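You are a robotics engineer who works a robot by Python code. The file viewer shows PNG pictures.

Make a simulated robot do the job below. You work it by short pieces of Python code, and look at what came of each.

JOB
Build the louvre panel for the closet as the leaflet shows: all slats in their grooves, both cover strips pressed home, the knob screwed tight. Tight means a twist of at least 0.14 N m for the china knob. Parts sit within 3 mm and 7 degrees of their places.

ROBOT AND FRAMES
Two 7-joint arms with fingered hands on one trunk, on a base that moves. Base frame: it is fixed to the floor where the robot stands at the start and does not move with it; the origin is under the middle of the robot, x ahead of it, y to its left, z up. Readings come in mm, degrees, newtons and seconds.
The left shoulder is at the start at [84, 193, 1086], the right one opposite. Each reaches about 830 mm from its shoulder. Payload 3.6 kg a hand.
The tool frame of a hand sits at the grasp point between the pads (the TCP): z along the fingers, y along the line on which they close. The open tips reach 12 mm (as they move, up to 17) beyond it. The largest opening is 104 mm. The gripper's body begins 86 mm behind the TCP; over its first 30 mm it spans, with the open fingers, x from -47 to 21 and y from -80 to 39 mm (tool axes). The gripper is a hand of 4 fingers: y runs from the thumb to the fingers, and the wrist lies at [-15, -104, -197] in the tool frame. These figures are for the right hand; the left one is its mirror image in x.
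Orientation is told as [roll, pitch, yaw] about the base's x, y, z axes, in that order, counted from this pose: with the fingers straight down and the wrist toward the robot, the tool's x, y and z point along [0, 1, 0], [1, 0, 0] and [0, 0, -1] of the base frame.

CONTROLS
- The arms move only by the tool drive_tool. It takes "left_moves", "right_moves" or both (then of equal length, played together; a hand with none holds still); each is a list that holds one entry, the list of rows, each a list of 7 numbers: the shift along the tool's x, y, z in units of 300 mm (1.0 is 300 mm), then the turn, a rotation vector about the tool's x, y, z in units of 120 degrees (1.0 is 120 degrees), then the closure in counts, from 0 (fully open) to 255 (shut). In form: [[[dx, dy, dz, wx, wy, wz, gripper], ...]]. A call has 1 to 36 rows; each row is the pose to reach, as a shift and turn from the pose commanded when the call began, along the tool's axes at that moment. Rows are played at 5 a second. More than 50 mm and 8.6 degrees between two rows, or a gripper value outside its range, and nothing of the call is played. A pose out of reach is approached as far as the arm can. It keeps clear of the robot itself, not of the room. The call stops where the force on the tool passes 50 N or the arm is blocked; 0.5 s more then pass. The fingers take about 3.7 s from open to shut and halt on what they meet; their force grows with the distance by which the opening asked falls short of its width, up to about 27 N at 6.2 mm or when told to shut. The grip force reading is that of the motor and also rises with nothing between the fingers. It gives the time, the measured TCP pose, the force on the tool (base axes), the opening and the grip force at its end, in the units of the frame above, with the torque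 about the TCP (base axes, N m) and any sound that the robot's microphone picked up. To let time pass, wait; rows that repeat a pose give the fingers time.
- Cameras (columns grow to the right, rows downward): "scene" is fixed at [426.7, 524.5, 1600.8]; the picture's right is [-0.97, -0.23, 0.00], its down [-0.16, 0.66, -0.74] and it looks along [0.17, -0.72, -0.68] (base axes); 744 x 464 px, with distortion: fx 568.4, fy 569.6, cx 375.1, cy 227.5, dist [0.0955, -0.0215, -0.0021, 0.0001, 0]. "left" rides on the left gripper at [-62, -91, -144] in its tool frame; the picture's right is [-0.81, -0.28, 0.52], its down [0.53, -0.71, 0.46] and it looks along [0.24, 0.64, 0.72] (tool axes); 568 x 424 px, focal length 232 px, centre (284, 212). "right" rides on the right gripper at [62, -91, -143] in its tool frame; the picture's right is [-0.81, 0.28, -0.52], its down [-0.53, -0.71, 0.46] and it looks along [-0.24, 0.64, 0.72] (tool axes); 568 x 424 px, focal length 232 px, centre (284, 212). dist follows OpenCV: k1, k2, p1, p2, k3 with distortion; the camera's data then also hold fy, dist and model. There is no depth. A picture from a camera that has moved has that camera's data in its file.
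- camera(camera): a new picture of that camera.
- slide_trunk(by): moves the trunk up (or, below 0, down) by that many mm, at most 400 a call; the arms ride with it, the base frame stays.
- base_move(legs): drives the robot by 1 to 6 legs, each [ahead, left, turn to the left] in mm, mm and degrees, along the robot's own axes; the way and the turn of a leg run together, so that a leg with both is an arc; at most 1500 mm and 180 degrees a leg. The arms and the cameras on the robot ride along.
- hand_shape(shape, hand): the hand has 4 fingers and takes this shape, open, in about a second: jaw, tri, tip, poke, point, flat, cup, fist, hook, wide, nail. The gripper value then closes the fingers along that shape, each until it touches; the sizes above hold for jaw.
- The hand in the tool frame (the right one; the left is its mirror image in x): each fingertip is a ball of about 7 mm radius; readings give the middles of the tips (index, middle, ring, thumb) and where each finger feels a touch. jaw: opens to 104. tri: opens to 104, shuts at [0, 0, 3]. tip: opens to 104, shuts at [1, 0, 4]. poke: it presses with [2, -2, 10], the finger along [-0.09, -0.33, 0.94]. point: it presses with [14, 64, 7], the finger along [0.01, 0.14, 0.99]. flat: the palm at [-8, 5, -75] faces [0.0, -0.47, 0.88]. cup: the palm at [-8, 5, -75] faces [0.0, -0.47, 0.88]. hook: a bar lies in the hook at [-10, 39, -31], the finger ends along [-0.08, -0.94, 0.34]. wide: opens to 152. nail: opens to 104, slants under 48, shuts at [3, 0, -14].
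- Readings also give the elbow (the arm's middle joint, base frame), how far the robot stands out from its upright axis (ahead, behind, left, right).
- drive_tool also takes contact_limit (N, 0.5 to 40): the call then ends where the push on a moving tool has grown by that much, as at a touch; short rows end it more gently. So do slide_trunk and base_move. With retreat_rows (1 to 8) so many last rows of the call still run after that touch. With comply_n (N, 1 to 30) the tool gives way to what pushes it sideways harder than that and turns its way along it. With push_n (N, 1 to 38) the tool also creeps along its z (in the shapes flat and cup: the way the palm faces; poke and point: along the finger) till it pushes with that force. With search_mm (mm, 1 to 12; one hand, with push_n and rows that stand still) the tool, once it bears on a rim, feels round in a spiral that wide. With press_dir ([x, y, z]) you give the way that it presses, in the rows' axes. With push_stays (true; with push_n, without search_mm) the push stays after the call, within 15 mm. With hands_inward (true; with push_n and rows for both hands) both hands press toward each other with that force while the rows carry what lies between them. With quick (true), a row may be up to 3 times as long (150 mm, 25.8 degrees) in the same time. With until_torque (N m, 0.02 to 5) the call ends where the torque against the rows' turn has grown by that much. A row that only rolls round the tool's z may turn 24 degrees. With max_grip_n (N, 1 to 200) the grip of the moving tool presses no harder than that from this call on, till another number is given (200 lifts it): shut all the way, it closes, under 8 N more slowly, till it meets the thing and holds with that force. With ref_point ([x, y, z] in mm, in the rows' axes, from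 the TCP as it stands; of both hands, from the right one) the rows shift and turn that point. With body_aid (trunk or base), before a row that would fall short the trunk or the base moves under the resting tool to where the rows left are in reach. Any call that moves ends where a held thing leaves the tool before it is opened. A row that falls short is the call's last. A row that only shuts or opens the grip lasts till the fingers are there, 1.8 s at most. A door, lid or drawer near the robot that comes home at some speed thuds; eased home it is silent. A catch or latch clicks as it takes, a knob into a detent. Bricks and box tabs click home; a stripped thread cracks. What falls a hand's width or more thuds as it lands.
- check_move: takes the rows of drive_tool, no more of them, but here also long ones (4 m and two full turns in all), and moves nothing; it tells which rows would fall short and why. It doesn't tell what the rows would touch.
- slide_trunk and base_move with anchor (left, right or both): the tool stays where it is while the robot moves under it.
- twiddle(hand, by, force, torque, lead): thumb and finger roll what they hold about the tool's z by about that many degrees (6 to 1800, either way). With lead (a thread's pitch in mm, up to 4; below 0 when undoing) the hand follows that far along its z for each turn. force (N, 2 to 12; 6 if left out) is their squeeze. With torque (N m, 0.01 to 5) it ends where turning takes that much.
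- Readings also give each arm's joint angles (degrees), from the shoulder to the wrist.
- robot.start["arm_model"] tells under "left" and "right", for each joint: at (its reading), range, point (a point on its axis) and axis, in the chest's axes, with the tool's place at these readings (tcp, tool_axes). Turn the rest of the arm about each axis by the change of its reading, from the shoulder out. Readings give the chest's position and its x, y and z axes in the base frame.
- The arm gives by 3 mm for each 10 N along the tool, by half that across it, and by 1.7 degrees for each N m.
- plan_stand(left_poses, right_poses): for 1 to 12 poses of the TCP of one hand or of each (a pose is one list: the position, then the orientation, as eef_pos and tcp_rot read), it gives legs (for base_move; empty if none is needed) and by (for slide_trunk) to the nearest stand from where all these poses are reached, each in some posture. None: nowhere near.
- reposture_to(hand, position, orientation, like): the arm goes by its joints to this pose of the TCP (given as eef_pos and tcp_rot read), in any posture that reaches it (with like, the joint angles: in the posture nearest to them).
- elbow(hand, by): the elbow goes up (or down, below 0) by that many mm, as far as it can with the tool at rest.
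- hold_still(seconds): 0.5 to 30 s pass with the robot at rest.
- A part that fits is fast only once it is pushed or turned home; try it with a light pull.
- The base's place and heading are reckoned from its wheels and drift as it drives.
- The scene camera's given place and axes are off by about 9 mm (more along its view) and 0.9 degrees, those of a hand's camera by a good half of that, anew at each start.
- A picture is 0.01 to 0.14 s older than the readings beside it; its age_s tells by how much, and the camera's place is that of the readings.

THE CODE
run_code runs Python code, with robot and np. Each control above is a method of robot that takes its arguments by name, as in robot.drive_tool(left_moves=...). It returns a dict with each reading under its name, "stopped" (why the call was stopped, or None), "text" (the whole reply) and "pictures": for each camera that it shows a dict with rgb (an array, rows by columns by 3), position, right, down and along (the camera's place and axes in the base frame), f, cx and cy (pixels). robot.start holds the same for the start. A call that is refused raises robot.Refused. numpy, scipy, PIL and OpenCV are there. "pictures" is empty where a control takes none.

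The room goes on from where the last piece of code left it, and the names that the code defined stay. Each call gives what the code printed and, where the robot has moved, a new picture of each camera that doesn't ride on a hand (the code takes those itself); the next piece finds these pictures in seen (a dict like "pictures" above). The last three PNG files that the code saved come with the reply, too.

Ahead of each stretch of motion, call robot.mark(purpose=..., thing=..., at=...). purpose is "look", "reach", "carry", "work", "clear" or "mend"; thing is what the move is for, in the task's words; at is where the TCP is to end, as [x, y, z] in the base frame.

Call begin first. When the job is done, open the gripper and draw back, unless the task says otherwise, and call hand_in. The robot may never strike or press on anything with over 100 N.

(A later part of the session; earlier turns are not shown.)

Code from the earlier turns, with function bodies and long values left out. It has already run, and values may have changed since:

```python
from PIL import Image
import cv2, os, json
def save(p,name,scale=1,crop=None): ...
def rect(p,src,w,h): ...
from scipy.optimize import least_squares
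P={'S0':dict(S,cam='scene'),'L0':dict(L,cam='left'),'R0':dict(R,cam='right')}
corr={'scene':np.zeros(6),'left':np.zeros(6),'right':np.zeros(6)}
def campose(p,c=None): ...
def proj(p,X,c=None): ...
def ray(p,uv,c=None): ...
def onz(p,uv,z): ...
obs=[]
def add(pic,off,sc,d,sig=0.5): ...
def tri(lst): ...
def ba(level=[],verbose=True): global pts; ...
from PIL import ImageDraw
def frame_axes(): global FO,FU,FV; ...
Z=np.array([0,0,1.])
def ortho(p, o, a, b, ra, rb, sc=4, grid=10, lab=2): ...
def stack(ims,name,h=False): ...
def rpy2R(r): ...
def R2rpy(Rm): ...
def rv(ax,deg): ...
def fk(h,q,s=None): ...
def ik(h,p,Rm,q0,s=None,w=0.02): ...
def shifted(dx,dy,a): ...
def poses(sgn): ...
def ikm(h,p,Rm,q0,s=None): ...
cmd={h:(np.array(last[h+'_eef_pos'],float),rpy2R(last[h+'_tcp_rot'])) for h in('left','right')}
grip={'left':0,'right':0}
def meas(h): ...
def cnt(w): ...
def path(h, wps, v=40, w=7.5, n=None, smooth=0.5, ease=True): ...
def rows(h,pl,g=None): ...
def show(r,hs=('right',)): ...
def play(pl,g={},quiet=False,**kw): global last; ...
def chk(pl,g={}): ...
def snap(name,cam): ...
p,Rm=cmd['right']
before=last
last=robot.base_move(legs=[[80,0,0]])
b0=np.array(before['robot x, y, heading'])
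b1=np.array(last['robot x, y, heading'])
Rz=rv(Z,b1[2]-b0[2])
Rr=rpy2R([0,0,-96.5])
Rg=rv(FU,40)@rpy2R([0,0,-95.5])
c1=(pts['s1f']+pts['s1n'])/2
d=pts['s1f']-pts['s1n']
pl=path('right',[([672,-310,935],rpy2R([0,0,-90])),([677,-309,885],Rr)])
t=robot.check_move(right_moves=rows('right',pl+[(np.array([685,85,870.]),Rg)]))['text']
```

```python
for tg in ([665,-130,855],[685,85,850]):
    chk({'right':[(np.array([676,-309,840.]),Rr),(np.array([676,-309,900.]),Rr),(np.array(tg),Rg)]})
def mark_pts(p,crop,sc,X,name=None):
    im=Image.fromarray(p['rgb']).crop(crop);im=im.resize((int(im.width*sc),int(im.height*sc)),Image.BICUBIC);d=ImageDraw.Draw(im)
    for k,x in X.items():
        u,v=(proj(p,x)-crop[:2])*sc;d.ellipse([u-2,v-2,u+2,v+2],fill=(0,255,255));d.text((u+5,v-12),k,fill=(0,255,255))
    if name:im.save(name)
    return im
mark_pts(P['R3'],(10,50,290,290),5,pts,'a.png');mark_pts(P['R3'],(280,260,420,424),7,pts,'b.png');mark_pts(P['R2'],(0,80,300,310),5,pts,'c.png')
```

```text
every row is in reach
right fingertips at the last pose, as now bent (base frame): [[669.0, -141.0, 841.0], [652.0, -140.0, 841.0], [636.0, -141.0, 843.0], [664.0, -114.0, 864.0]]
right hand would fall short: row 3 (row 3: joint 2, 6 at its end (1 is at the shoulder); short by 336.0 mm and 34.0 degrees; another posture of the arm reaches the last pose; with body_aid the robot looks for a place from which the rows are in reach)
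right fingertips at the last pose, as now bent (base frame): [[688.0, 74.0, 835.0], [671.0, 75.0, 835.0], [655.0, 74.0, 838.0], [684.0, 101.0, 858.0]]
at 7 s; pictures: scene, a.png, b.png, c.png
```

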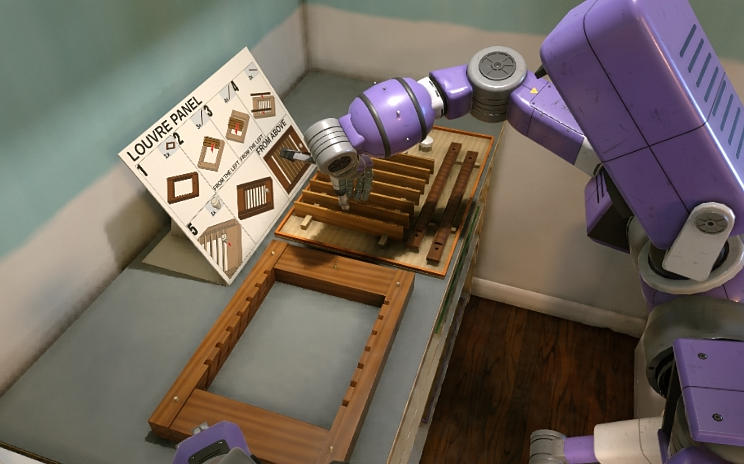

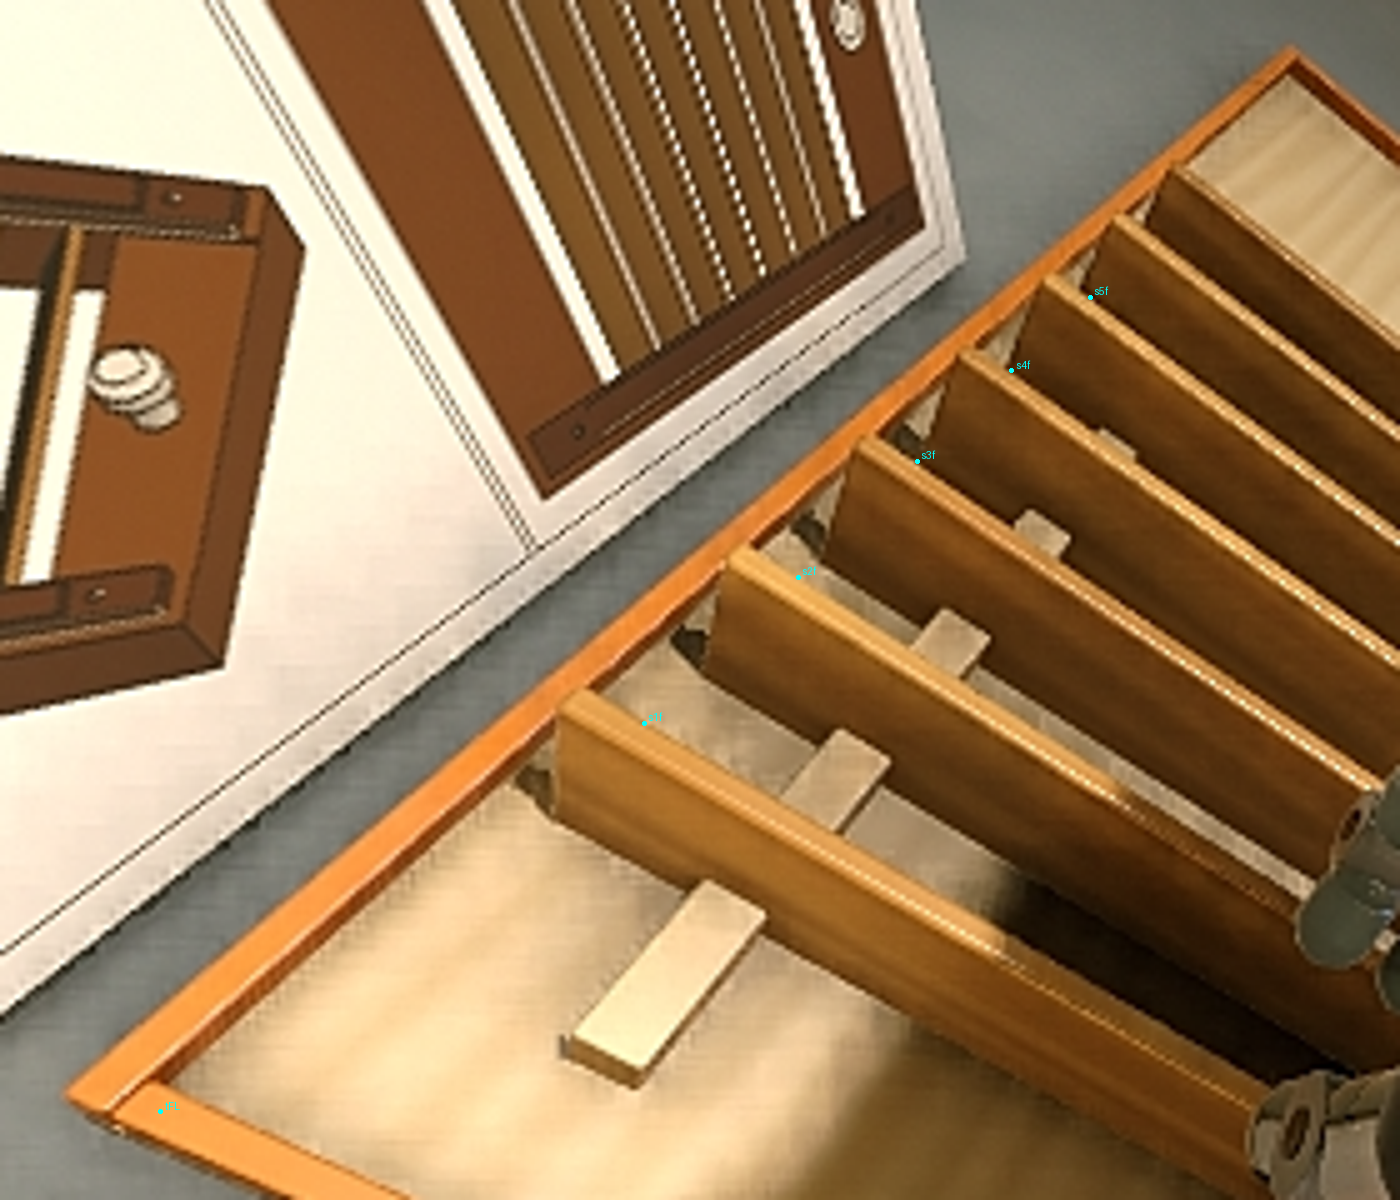

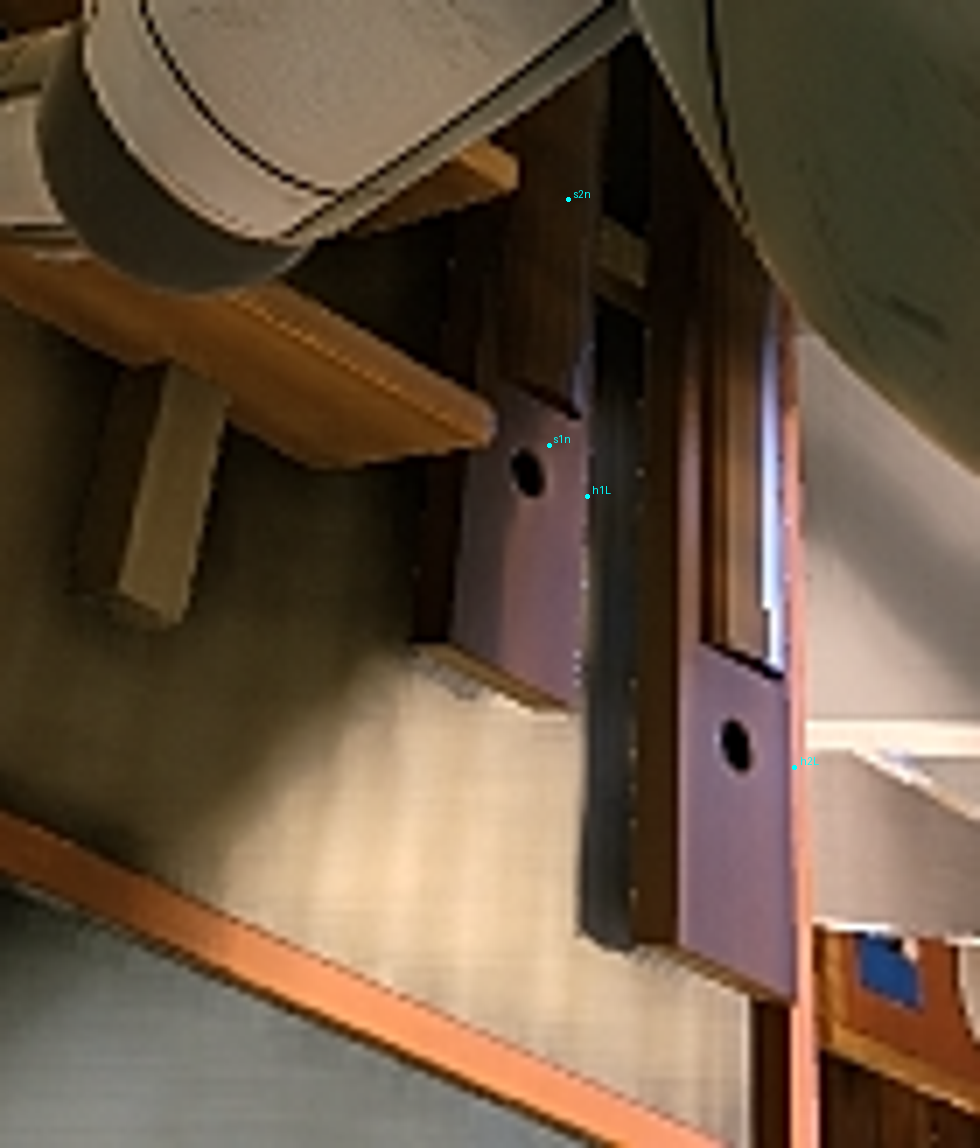

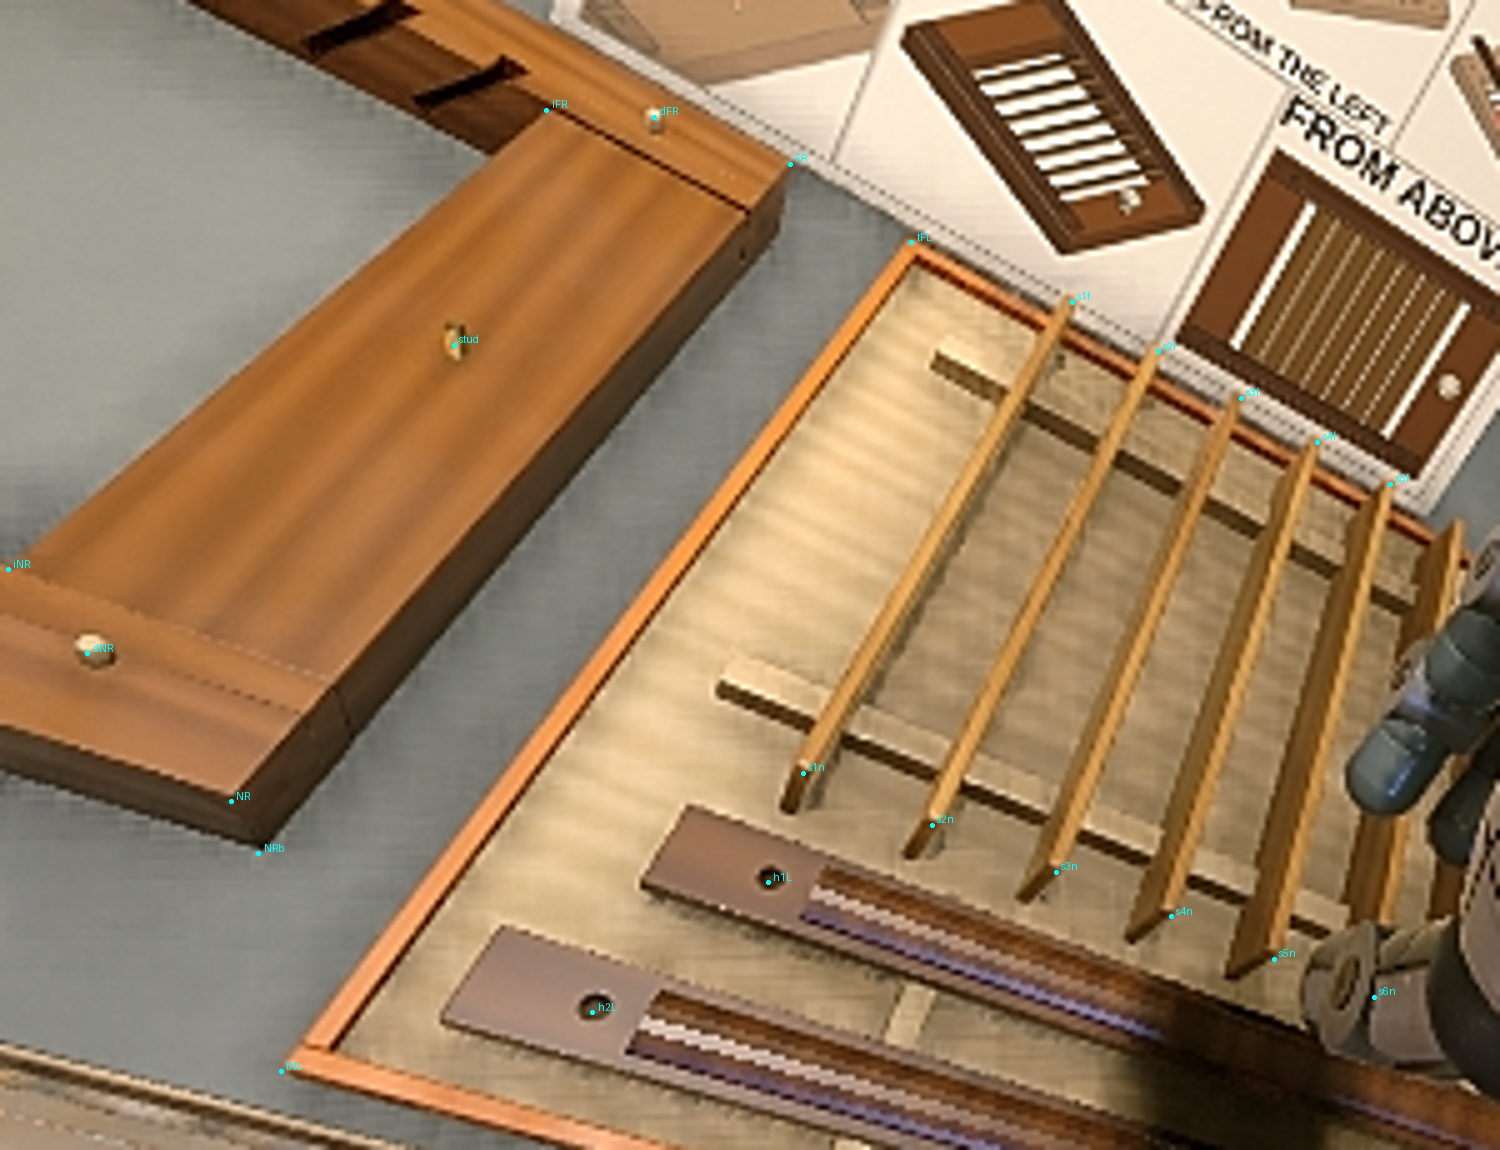

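```python
for k in ('S0','L0','R0'):P[k]['state']={a:b for a,b in robot.start.items() if a!='pictures'}
for k,p in P.items():
    if p['cam']!='scene':
        h=p['cam'];s=p['state'];Rm=rpy2R(s[h+'_tcp_rot']);a,b,_=fk(h,s[h+'_joint angles'],s)
        print(k,Rm.T@(p['position']-s[h+'_eef_pos']),(Rm.T@p['along']).round(4).tolist(),(Rm.T@p['right']).round(4).tolist(),'fk',a-s[h+'_eef_pos'],R2rpy(b))
mark_pts(P['L1'],(240,0,500,245),5,pts,'a.png');mark_pts(P['L2'],(260,0,568,250),4.5,pts,'b.png');mark_pts(P['S1'],(340,110,505,310),7,pts,'c.png')
q=np.array(last['right_joint angles'])
for p,Rm in [([680,-309,840],Rr),([680,-309,900],Rr),([672,-220,900],rv(FU,20)@Rr),([668,-150,885],Rg),([668,-130,855],Rg),([672,-96,855],Rg)]:
    q,e,m=ikm('right',np.array(p),Rm,q,last);print(q.round(),round(e,1),round(m,1))
```

```text
L0 [ -63.1   -91.05 -143.24] [0.2429, 0.6464, 0.7233] [-0.8108, -0.2741, 0.5172] fk [-1.08 -0.09  0.22] [ 0.03 -0.06 -0.02]
R0 [  64.   -89.7 -144.6] [-0.2441, 0.6442, 0.7249] [-0.8112, 0.2741, -0.5166] fk [-1.31  1.17  0.5 ] [-0.02 -0.01  0.03]
L1 [ -61.22  -91.87 -144.66] [0.2399, 0.6442, 0.7263] [-0.8132, -0.2752, 0.5128] fk [-1.17  1.4  -0.19] [ -0.01  -0.47 -45.24]
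R1 [  62.86  -90.81 -144.28] [-0.2449, 0.6431, 0.7255] [-0.8114, 0.2736, -0.5165] fk [-1.11  0.63  0.28] [ -0.16  -0.13 -14.83]
L2 [ -61.83  -92.55 -144.44] [0.2444, 0.6446, 0.7244] [-0.8116, -0.2729, 0.5165] fk [0.98 1.45 0.51] [  0.16  -0.36 -45.07]
R2 [  62.96  -90.59 -143.54] [-0.2446, 0.6436, 0.7252] [-0.8111, 0.2741, -0.5167] fk [1.64 1.22 0.58] [ -0.18  -0.25 -14.76]
R3 [  62.77  -92.07 -143.1 ] [-0.2444, 0.6436, 0.7253] [-0.8087, 0.2775, -0.5188] fk [ 0.85 -0.04  0.14] [  0.1   -0.2  -96.23]
L3 [ -61.2   -90.51 -142.23] [0.2447, 0.6456, 0.7234] [-0.8097, -0.2745, 0.5187] fk [ 1.11  1.69 -1.03] [  0.16  -0.27 -45.03]
[-48. 146.  65.  74.  77. -99. 135.] 0.1 1.0
[ -40.  146.   64.   75.   81. -103.  132.] 0.1 1.1
[-41. 144.  71.  80.  93. -96. 137.] 0.1 2.9
[-43. 141.  72.  84. 103. -80. 138.] 0.0 6.2
[-47. 143.  73.  84. 101. -77. 141.] 0.0 3.8
[-53. 147.  83.  82.  95. -83. 144.] 0.2 0.0
at 7 s; pictures: a.png, b.png, c.png
```

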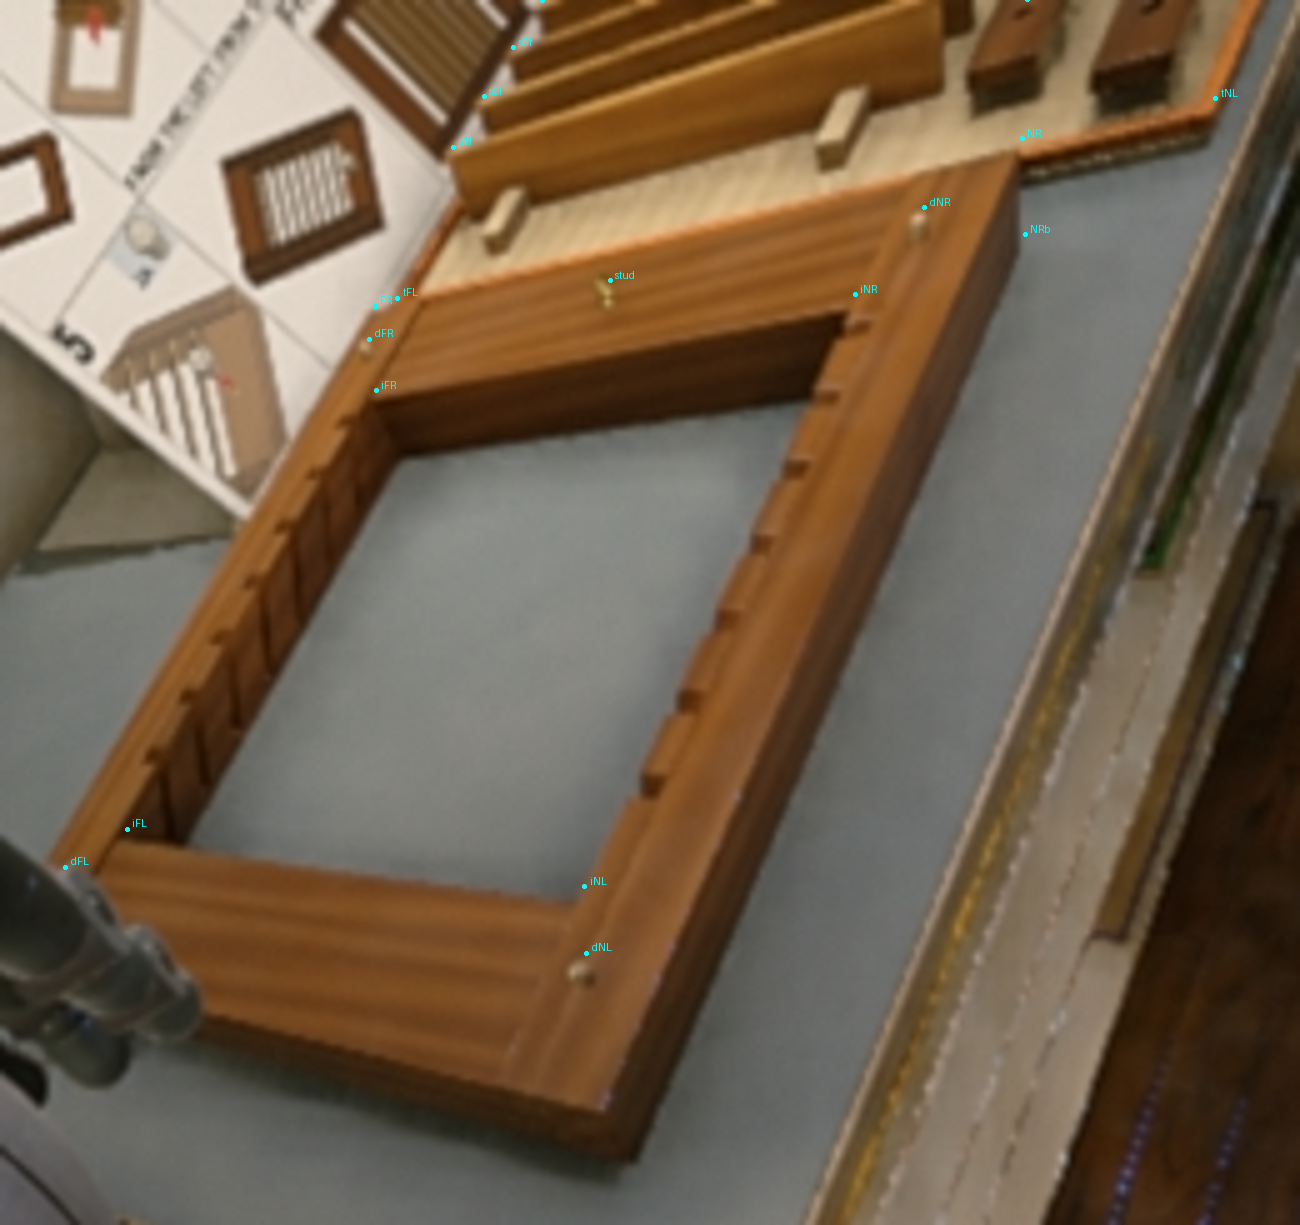

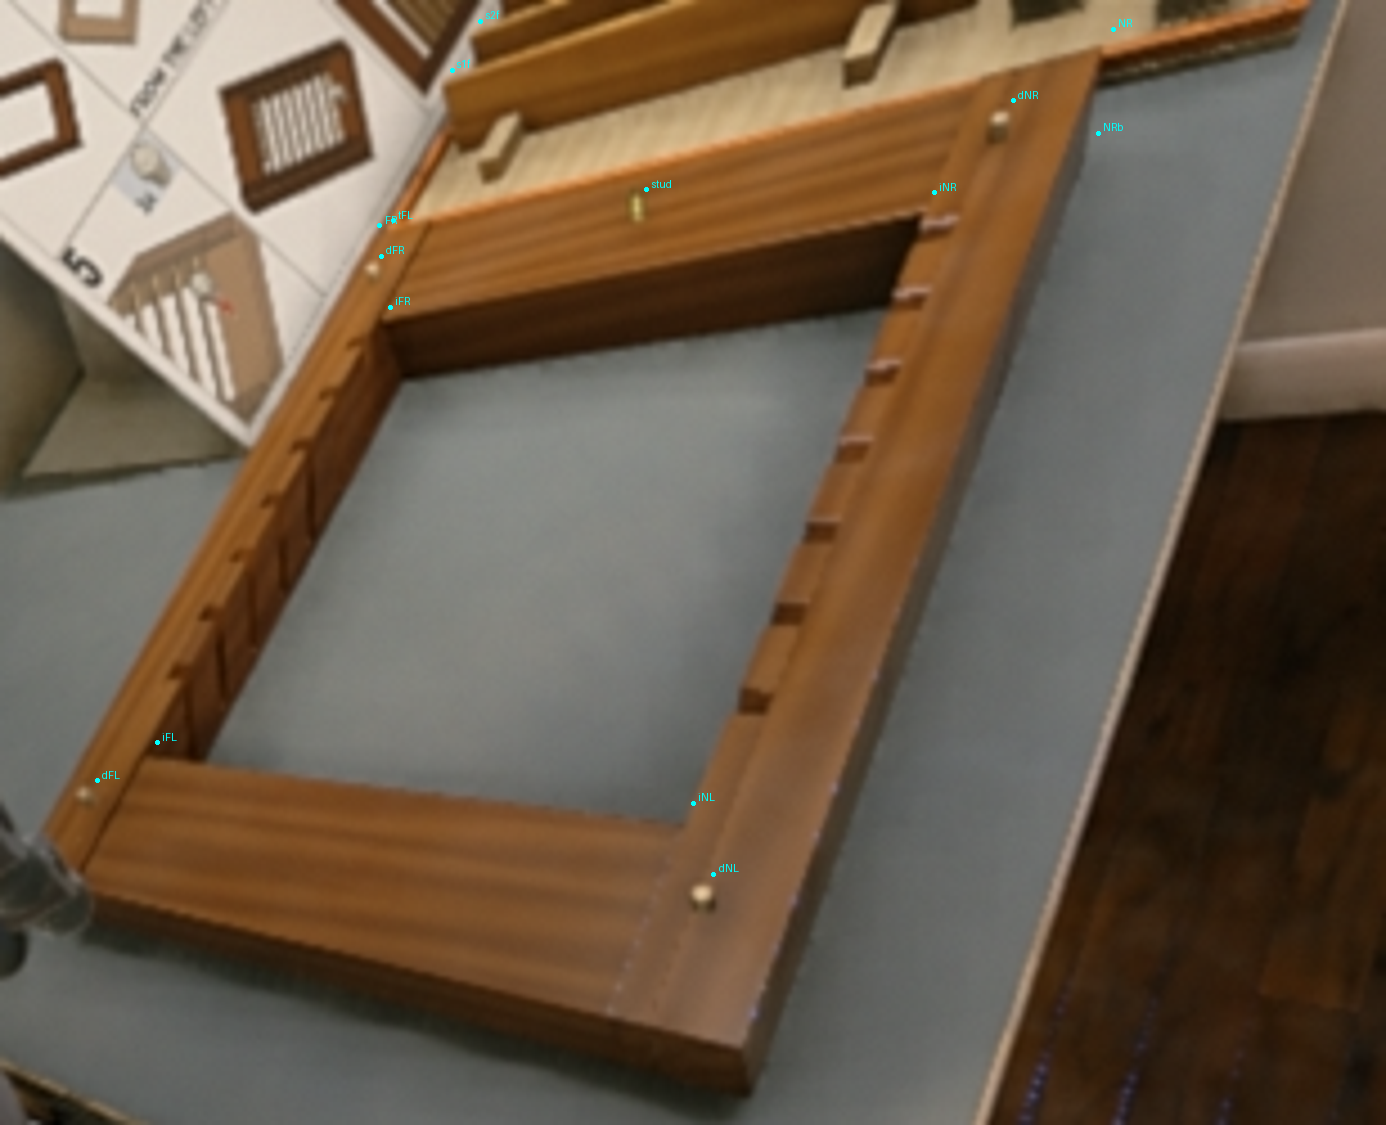

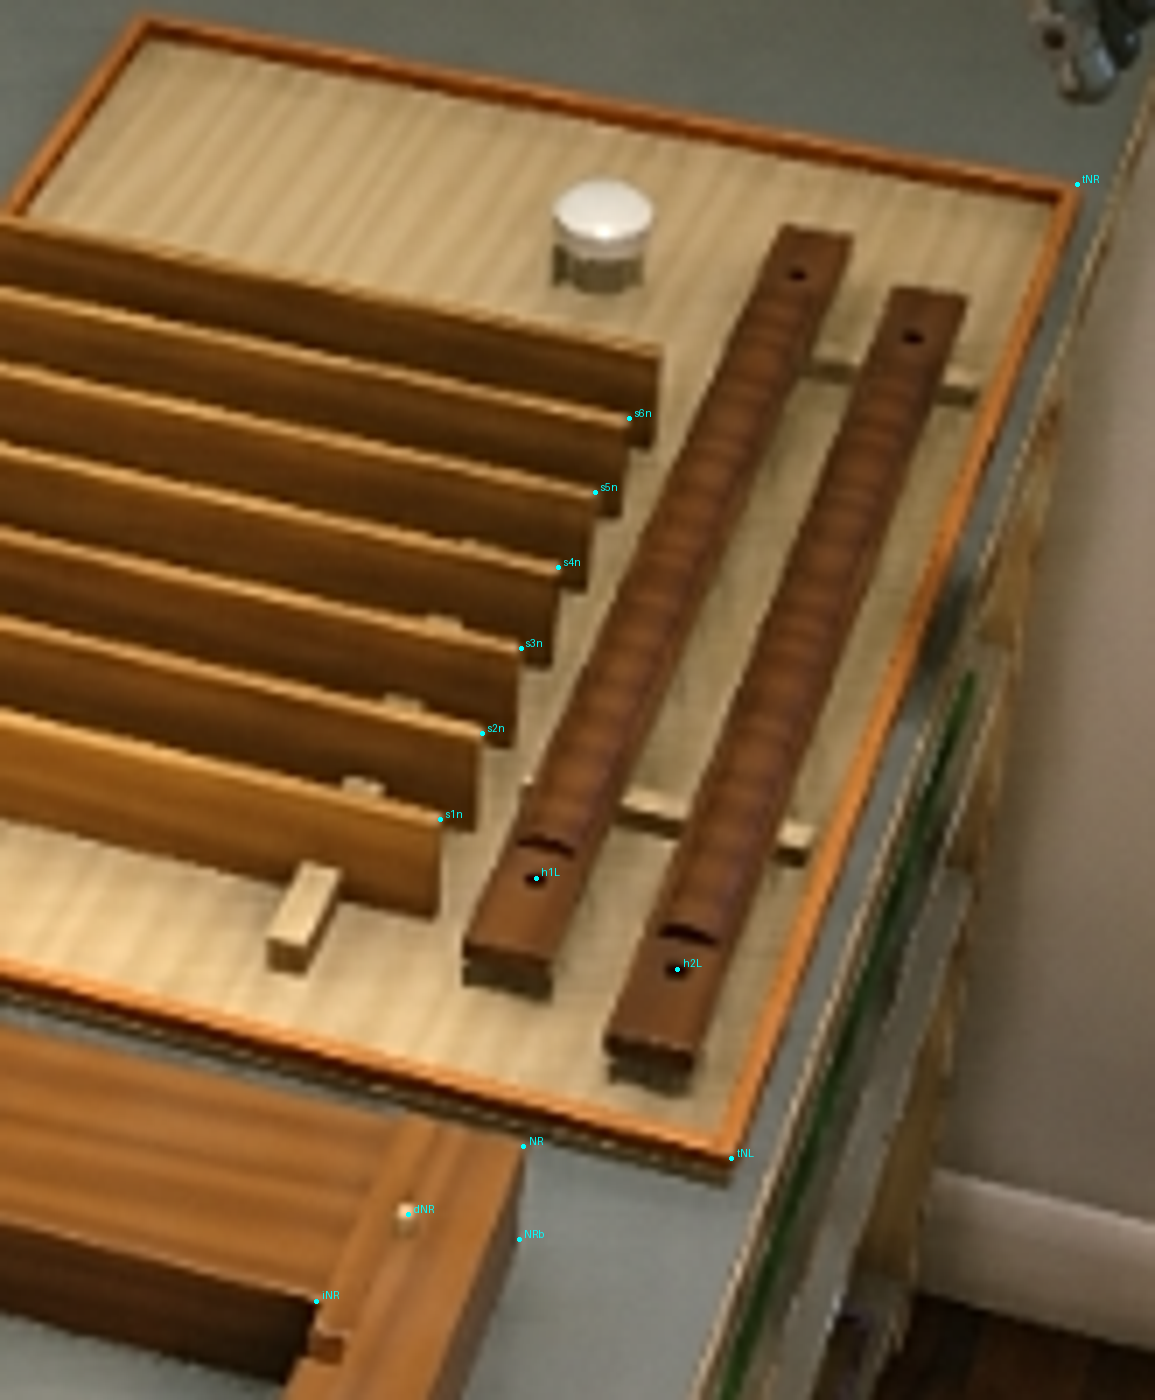

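```python
for k in ('L1','L2','L3','R1','R2'):print(k,P[k]['position'].tolist(),P[k]['along'].tolist(),P[k]['right'].tolist())
add('R1',(0,0),7,dict(FR=(1201,636),iFR=(912,555),dFR=(1037,567),stud=(813,815),iNR=(315,1040),dNR=(417,1135),NR=(587,1317),NRb=(598,1413),iFRb=(832,616)))
add('R1',(85,100),7,dict(tFL=(752,43),tNL=(50,943),s1f=(958,120),s2f=(1069,187),s3f=(1174,252),s4f=(1272,315),s5f=(1365,373),s6f=(1458,427),s7f=(1545,482),s1n=(651,645),s2n=(813,716),s3n=(960,786),s4n=(1100,850),s5n=(1232,910),h1L=(609,780),h2L=(407,907)))
add('R2',(0,80),5,dict(FR=(788,163),iFR=(549,109),dFR=(654,117),stud=(455,341),dNR=(91,646),NR=(234,795),NRb=(262,847),tFL=(913,240),tNL=(287,1063),s1f=(1068,298),s2f=(1155,346),s3f=(1236,394),s4f=(1312,439),s5f=(1386,482),s6f=(1459,521),s1n=(804,769),s2n=(935,819),s3n=(1056,867),s4n=(1168,911),s5n=(1274,953),h1L=(770,877),h2L=(594,1006)))
add('R2',(0,0),2.5,dict(h1R=(803,787),h2R=(774,844)),0.7)
add('R3',(10,50),5,dict(tFL=(63,1097),tFR=(1293,44),s1f=(574,697),s2f=(737,552),s3f=(867,440),s4f=(968,350),s5f=(1052,277),s6f=(1121,216),s7f=(1178,166)))
add('R3',(280,260),7,dict(s1n=(493,425),s2n=(518,172),h1L=(527,473),h2L=(735,745)))
add('L1',(240,0),5,dict(NR=(1018,151),NRb=(1019,254),dNR=(918,221),stud=(604,292),dFR=(366,346),iNR=(848,311),dNL=(579,970),iNL=(572,904),NL=(606,1112),NLb=(633,1166),tNL=(1210,113),s1f=(449,155)))
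add('L2',(260,0),4.5,dict(NR=(1100,47),dNR=(998,121),stud=(637,207),dFR=(373,268),iNR=(920,213),dNL=(702,893),dFL=(85,793),iNL=(680,826),NL=(742,1050),NLb=(750,1096),s1f=(444,82)))
add('S1',(340,110),7,dict(tFR=(138,14),h1R=(797,274),h2R=(912,336),h2L=(677,969),dNR=(406,1212),NR=(524,1146)))
add('S0',(265,100),5,dict(s6f=(332,249),s7f=(365,203)))
obs[:]=[o for o in obs if not(o[0]=='R1' and o[1]=='iFRb')]
pre={'L0','R0','L1','R1'};odo=np.zeros(3)
for k in P:P[k]['pre']=k in pre
def campose(p,c=None):
    c=corr[p['cam']]+p.get('dc',0) if c is None else c
    if 'Rm' not in p:
        u,_,vt=np.linalg.svd(np.stack([p['right'],p['down'],p['along']],1));p['Rm']=u@vt
    Rm=p['Rm'];o=p['position']+Rm@c[:3];Rm=Rm@cv2.Rodrigues(np.radians(c[3:]))[0]
    if p.get('pre'):
        Rz=cv2.Rodrigues(np.radians([0,0,odo[2]]))[0];o=Rz@o+[odo[0],odo[1],0];Rm=Rz@Rm
    return o,Rm
prior={'scene':np.array([9,9,12,.9,.9,.9]),'left':np.array([5,5,7,.5,.5,.5]),'right':np.array([5,5,7,.5,.5,.5])}
pp=np.array([.3,.3,.3,.05,.05,.05])
def ba(level=[],verbose=True):
    global pts,odo
    names=sorted({k for _,k,_,_ in obs if len({o[0] if o[0][0]!='S' else 'S' for o in obs if o[1]==k})>1})
    X0=np.array([tri([(P[o[0]],o[2]) for o in obs if o[1]==k]) for k in names])
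    cams=list(corr);ix={k:i for i,k in enumerate(names)}
    grp={pic:[o for o in obs if o[0]==pic and o[1] in ix] for pic in P};grp={k:v for k,v in grp.items() if v}
    hp=[k for k in grp if P[k]['cam']!='scene'];n0=21+6*len(hp)
    def f(x):
        global odo
        for i,k in enumerate(cams):corr[k]=x[6*i:6*i+6]
        odo=x[18:21];X=x[n0:].reshape(-1,3)
        r=[corr[k]/prior[k] for k in cams]+[odo/[2,2,.2]]
        for i,k in enumerate(hp):P[k]['dc']=x[21+6*i:27+6*i];r.append(P[k]['dc']/pp)
        for pic,g in grp.items():
            r.append(((proj(P[pic],X[[ix[o[1]] for o in g]])-np.array([o[2] for o in g]))/np.array([o[3] for o in g])[:,None]).ravel()*1.5)
        for lv in level:
            z=X[[ix[k] for k in lv if k in ix],2];r.append((z-z.mean())/0.3)
        return np.concatenate(r)
    s=least_squares(f,np.r_[np.concatenate([corr[k] for k in cams]),odo,np.zeros(6*len(hp)),X0.ravel()],loss='soft_l1',f_scale=2)
    f(s.x);sd=np.sqrt(np.diag(np.linalg.inv(s.jac.T@s.jac)))
    pts={k:s.x[n0:].reshape(-1,3)[i] for k,i in ix.items()}
    print(corr,odo,np.sqrt(np.mean(s.fun**2)),'sd',sd[12:21])
    if verbose:
        for k in hp:print(k,P[k]['dc'])
        for k in names:print(k,pts[k],sd[n0:].reshape(-1,3)[ix[k]],[np.round(np.linalg.norm(proj(P[o[0]],pts[k])-o[2]),1).item() for o in obs if o[1]==k])
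levels=[['FR','NR','NL'],['NRb','NLb'],['iFR','iNR','iFL','iNL'],['dFR','dNR','dFL','dNL'],['tFL','tNL','tNR','tFR'],['s%d%s'%(i,e) for i in range(1,8) for e in 'fn'],['h1L','h2L','h1R','h2R']]
ba(levels);frame_axes()
p,Rm=meas('right');print('index tip',proj(P['R3'],p+Rm@np.array(last['right_fingertips'][0])))
```

```text
L1 [431.6, 336.6, 1143.5] [0.629, -0.291, -0.7209] [-0.7678, -0.3777, -0.5175]
L2 [511.2, 335.8, 1143.4] [0.6312, -0.2852, -0.7213] [-0.7656, -0.3783, -0.5203]
L3 [511.9, 333.8, 1142.5] [0.6321, -0.2857, -0.7203] [-0.7654, -0.3758, -0.5225]
R1 [328.3, -299.9, 1204.0] [0.5605, -0.4029, -0.7235] [0.0583, -0.8523, 0.5198]
R2 [407.3, -300.6, 1203.5] [0.5623, -0.403, -0.7221] [0.058, -0.8519, 0.5205]
{'scene': array([-7.09,  1.05, -2.74,  0.37,  0.31,  0.17]), 'left': array([-1.29, -2.5 ,  5.07, -0.63,  0.16, -0.14]), 'right': array([ 1.49,  1.41,  0.31,  0.07,  0.28, -0.35])} [-0.2  -0.7   0.08] 0.6576534980640036 sd [2.16 1.88 2.91 0.07 0.09 0.08 0.46 0.62 0.05]
L0 [ 0.02  0.05 -0.02 -0.03  0.    0.02]
R0 [-0.01  0.13 -0.03 -0.02 -0.02 -0.03]
L1 [-0.13  0.05  0.1  -0.02 -0.03 -0.02]
R1 [0.01 0.02 0.03 0.02 0.02 0.02]
L2 [ 0.1  -0.11 -0.07  0.04  0.04 -0.  ]
R2 [ 0.04 -0.27 -0.1   0.05 -0.    0.02]
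R3 [-0.03  0.11  0.09 -0.04  0.01 -0.01]
FR [ 806.98 -211.34  836.63] [0.88 0.7  3.97] [0.4, 0.2, 0.2, 0.2, 0.1]
NL [557.32 211.86 836.66] [1.05 1.02 3.98] [0.7, 0.5]
NLb [558.21 211.94 798.99] [1.05 1.03 4.01] [0.3, 0.3]
NR [ 520.66 -184.6   836.85] [0.62 0.65 3.96] [0.2, 0.3, 0.4, 0.1, 0.3, 0.2, 0.1]
NRb [ 520.5  -184.29  798.98] [0.66 0.67 3.99] [0.4, 0.4, 0.4, 0.2, 0.3]
dFL [819.73 146.74 844.35] [1.15 1.02 3.96] [0.3, 0.1, 0.5]
dFR [ 789.83 -170.72  844.35] [0.75 0.7  3.96] [0.1, 0.5, 0.2, 0.2, 0.2, 0.3, 0.1]
dNL [575.08 170.16 844.27] [0.96 0.95 3.96] [0.5, 0.1, 0.1, 0.3]
dNR [ 544.47 -147.21  844.36] [0.64 0.67 3.95] [0.0, 0.3, 0.4, 0.1, 0.2, 0.3, 0.5]
h1L [ 537.2  -300.7   822.97] [0.57 0.57 3.96] [0.3, 0.0, 0.4, 0.2, 0.1, 0.2]
h1R [ 501.97 -618.07  822.96] [0.84 1.22 3.98] [0.1, 0.1]
h2L [ 492.2  -272.95  822.98] [0.59 0.61 3.96] [0.4, 0.2, 0.3, 0.2, 0.3, 0.2]
h2R [ 459.67 -589.98  822.97] [0.81 1.17 3.98] [0.3, 0.2]
iFL [803.57 120.37 835.62] [1.14 1.04 3.97] [0.2, 0.4]
iFR [ 779.37 -141.92  835.38] [0.83 0.74 3.96] [0.1, 0.3, 0.6, 0.5, 0.1]
iNL [587.67 141.74 835.44] [0.96 0.95 3.96] [0.7, 0.9, 0.6, 0.5]
iNR [ 562.67 -120.68  835.31] [0.67 0.7  3.95] [0.3, 0.4, 0.3, 0.3, 0.2, 0.2]
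s1f [ 799.54 -324.04  842.98] [0.64 0.61 3.97] [0.1, 0.0, 0.3, 0.3, 0.3, 0.3, 0.2, 0.2]
s1n [ 564.6  -297.85  843.02] [0.56 0.55 3.96] [0.2, 0.1, 0.1, 0.1, 0.4, 0.1]
s2f [ 795.13 -363.57  843.06] [0.63 0.62 3.97] [0.4, 0.1, 0.0, 0.1, 0.4, 0.1]
s2n [ 560.25 -337.58  843.02] [0.56 0.56 3.96] [0.6, 0.2, 0.7, 0.5, 0.2, 0.4]
s3f [ 790.24 -403.3   843.14] [0.63 0.64 3.97] [0.3, 0.2, 0.2, 0.0, 0.4, 0.0]
s3n [ 555.71 -377.49  843.08] [0.6  0.61 3.97] [0.1, 0.3, 0.2, 0.1]
s4f [ 785.74 -442.57  843.12] [0.63 0.67 3.97] [0.2, 0.0, 0.3, 0.4, 0.5, 0.1]
s4n [ 551.28 -417.32  843.08] [0.6  0.64 3.97] [0.1, 0.2, 0.3, 0.3]
s5f [ 780.93 -481.95  843.08] [0.65 0.74 3.97] [0.1, 0.2, 0.4, 0.3, 0.2]
s5n [ 546.62 -457.03  843.05] [0.62 0.67 3.97] [0.2, 0.3, 0.6, 0.1]
s6f [ 776.6  -521.85  843.11] [0.67 0.81 3.97] [0.0, 0.2, 0.2, 0.2]
s6n [ 541.97 -496.77  843.09] [0.81 0.91 3.97] [0.1, 0.1]
s7f [ 771.91 -561.31  842.96] [0.7  0.99 3.97] [0.2, 0.3, 0.2]
stud [ 666.67 -164.56  841.29] [0.66 0.65 3.97] [0.5, 0.4, 0.1, 0.5, 0.1, 0.1, 0.5]
tFL [ 823.31 -256.78  811.8 ] [0.73 0.64 3.98] [0.4, 0.6, 0.5, 0.4, 1.1, 0.4]
tFR [ 766.76 -749.58  811.69] [0.92 1.96 3.99] [0.2, 0.2]
tNL [ 468.46 -216.55  811.45] [0.62 0.67 3.97] [0.5, 0.1, 0.4, 0.2, 0.3, 0.1]
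tNR [ 414.1  -709.96  811.73] [1.33 1.75 3.99] [0.9, 1.1]
[682.28  -0.26 835.38] -5.444960549796644 -5.470071943084499 318.84774793881263 246.1250764858238
index tip [280.24 232.98]
at 7 s; pictures: none, as the robot has not moved
```

```python
def tipsview(k,h,sc=8,half=45):
    p=P[k];s=p['state'];t=np.array(s[h+'_eef_pos'])+np.array(s[h+'_fingertips'])@rpy2R(s[h+'_tcp_rot']).T
    c=proj(p,t[0]).astype(int);crop=(c[0]-half,c[1]-half//2-8,c[0]+half,c[1]+half*3//2-8)
    im=Image.fromarray(p['rgb']).crop(crop);im=im.resize((im.width*sc,im.height*sc),Image.BICUBIC);d=ImageDraw.Draw(im)
    o,_=campose(p)
    for x in t:
        n=(x-o)/np.linalg.norm(x-o);a=np.cross(n,Z);a/=np.linalg.norm(a);b=np.cross(n,a)
        for th in np.linspace(0,6.28,30):
            u,v=(proj(p,x+7*(a*np.cos(th)+b*np.sin(th)))-crop[:2])*sc;d.point((u,v),fill=(0,255,255));d.point((u+1,v),fill=(0,255,255))
    return im
stack([tipsview('R0','right'),tipsview('R2','right')],'a.png',True)
stack([tipsview('S1','right',8,32),tipsview('S2','right',8,32),tipsview('S3','right',8,32)],'b.png',True)
```

```text
at 7 s; pictures: a.png, b.png
```

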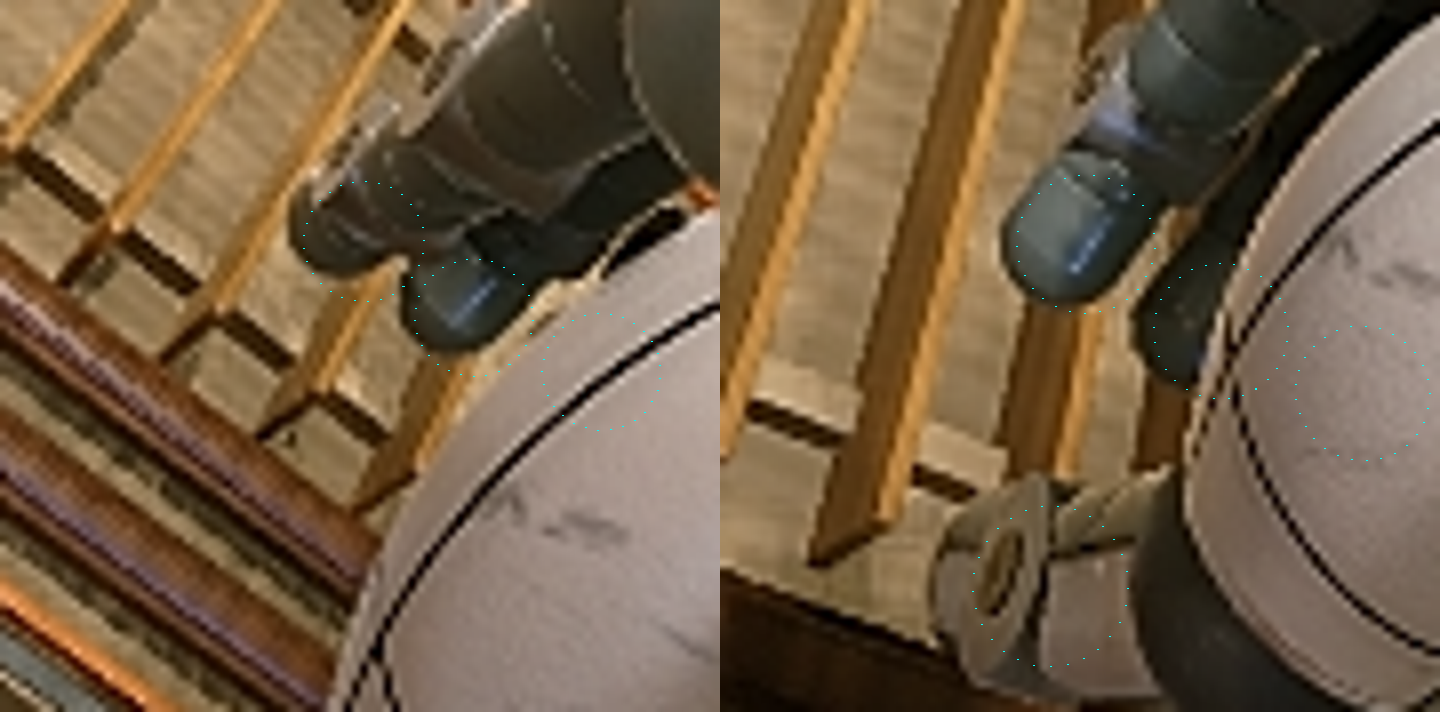

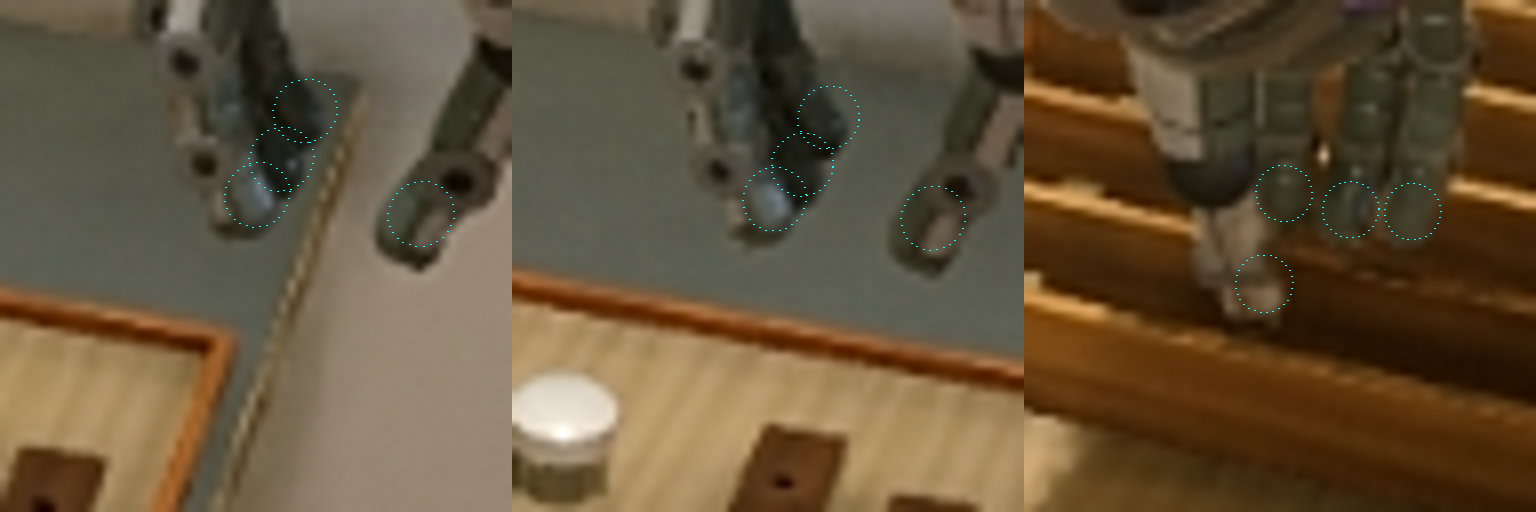

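```python
pp=np.array([.6,.6,.6,.1,.1,.1]);ba(levels,False);frame_axes()
def rackpose(i,z):
    f=pts['s%df'%i];n=pts['s%dn'%i] if i<7 else f+pts['s6n']-pts['s6f']
    d=sum(pts['s%df'%k]-pts['s%dn'%k] for k in range(1,7));a=np.degrees(np.arctan2(d[1],d[0]));Rm=rpy2R([0,0,a-90])
    p=(f+n)/2+Rm@[2,0.3,0];p[2]=z;return p,Rm
p,Rr=rackpose(1,841.0);print(p,R2rpy(Rr),pts['s1f'])
robot.mark(purpose='reach',thing='first slat',at=p.tolist())
pl=path('right',[(p+[0,0,22],Rr,22),(p,Rr,12)],smooth=0.2)
play({'right':pl+[pl[-1]]*2},{'right':[grip['right']]*len(pl)+[255,255]})
print(last['right_fingertips'],last['right_joint angles'])
snap('R4','right');snap('S4','scene');mark_pts(P['R4'],(0,60,420,400),3.4,pts,'a.png')
```

```text
{'scene': array([-6.84,  0.95, -2.66,  0.36,  0.31,  0.16]), 'left': array([-1.15, -2.46,  4.94, -0.63,  0.15, -0.15]), 'right': array([ 1.45,  1.51,  0.2 ,  0.07,  0.28, -0.35])} [-0.2  -0.65  0.08] 0.6428547087120965 sd [2.25 1.99 2.98 0.1  0.12 0.11 0.71 0.88 0.07]
[681.95  -0.07 835.57] -5.426601561476382 -5.461895670526683 318.76172133732297 246.01169211487453
[ 683.81 -311.21  841.  ] [  0.     0.   -96.19] [ 799.29 -323.78  843.08]
t 9.9 stopped: None
right pos [683.8, -312.4, 841.0] rot [0.0, -0.4, -96.0] F [-0.1, -2.0, 0.6] T [-0.07, -0.01, 0.2] w 0.0 26.8 | meas-cmd [-0.01 -1.19 -0.  ] [-0.4   0.04  0.19]
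  > left_mean force: [0.01, 0.05, -0.03]
  > right_mean force: [-1.07, -1.68, 0.06]
  > right_touch: [[6.0, 1.3, 5.0], [-10.7, 1.9, 4.4], [-28.1, 1.7, 1.2], [1.2, -3.8, 2.9]]
  > right joints allow a turn about the tool's z of: [0.0, -190.0]
[[5.1, 6.3, 3.7], [-10.8, 6.2, 4.0], [-27.7, 6.2, 0.8], [-0.3, -9.4, 3.6]] [-46.2, 146.8, 62.2, 73.1, 78.0, -97.5, 134.1]
at 10 s; pictures: scene, a.png
```

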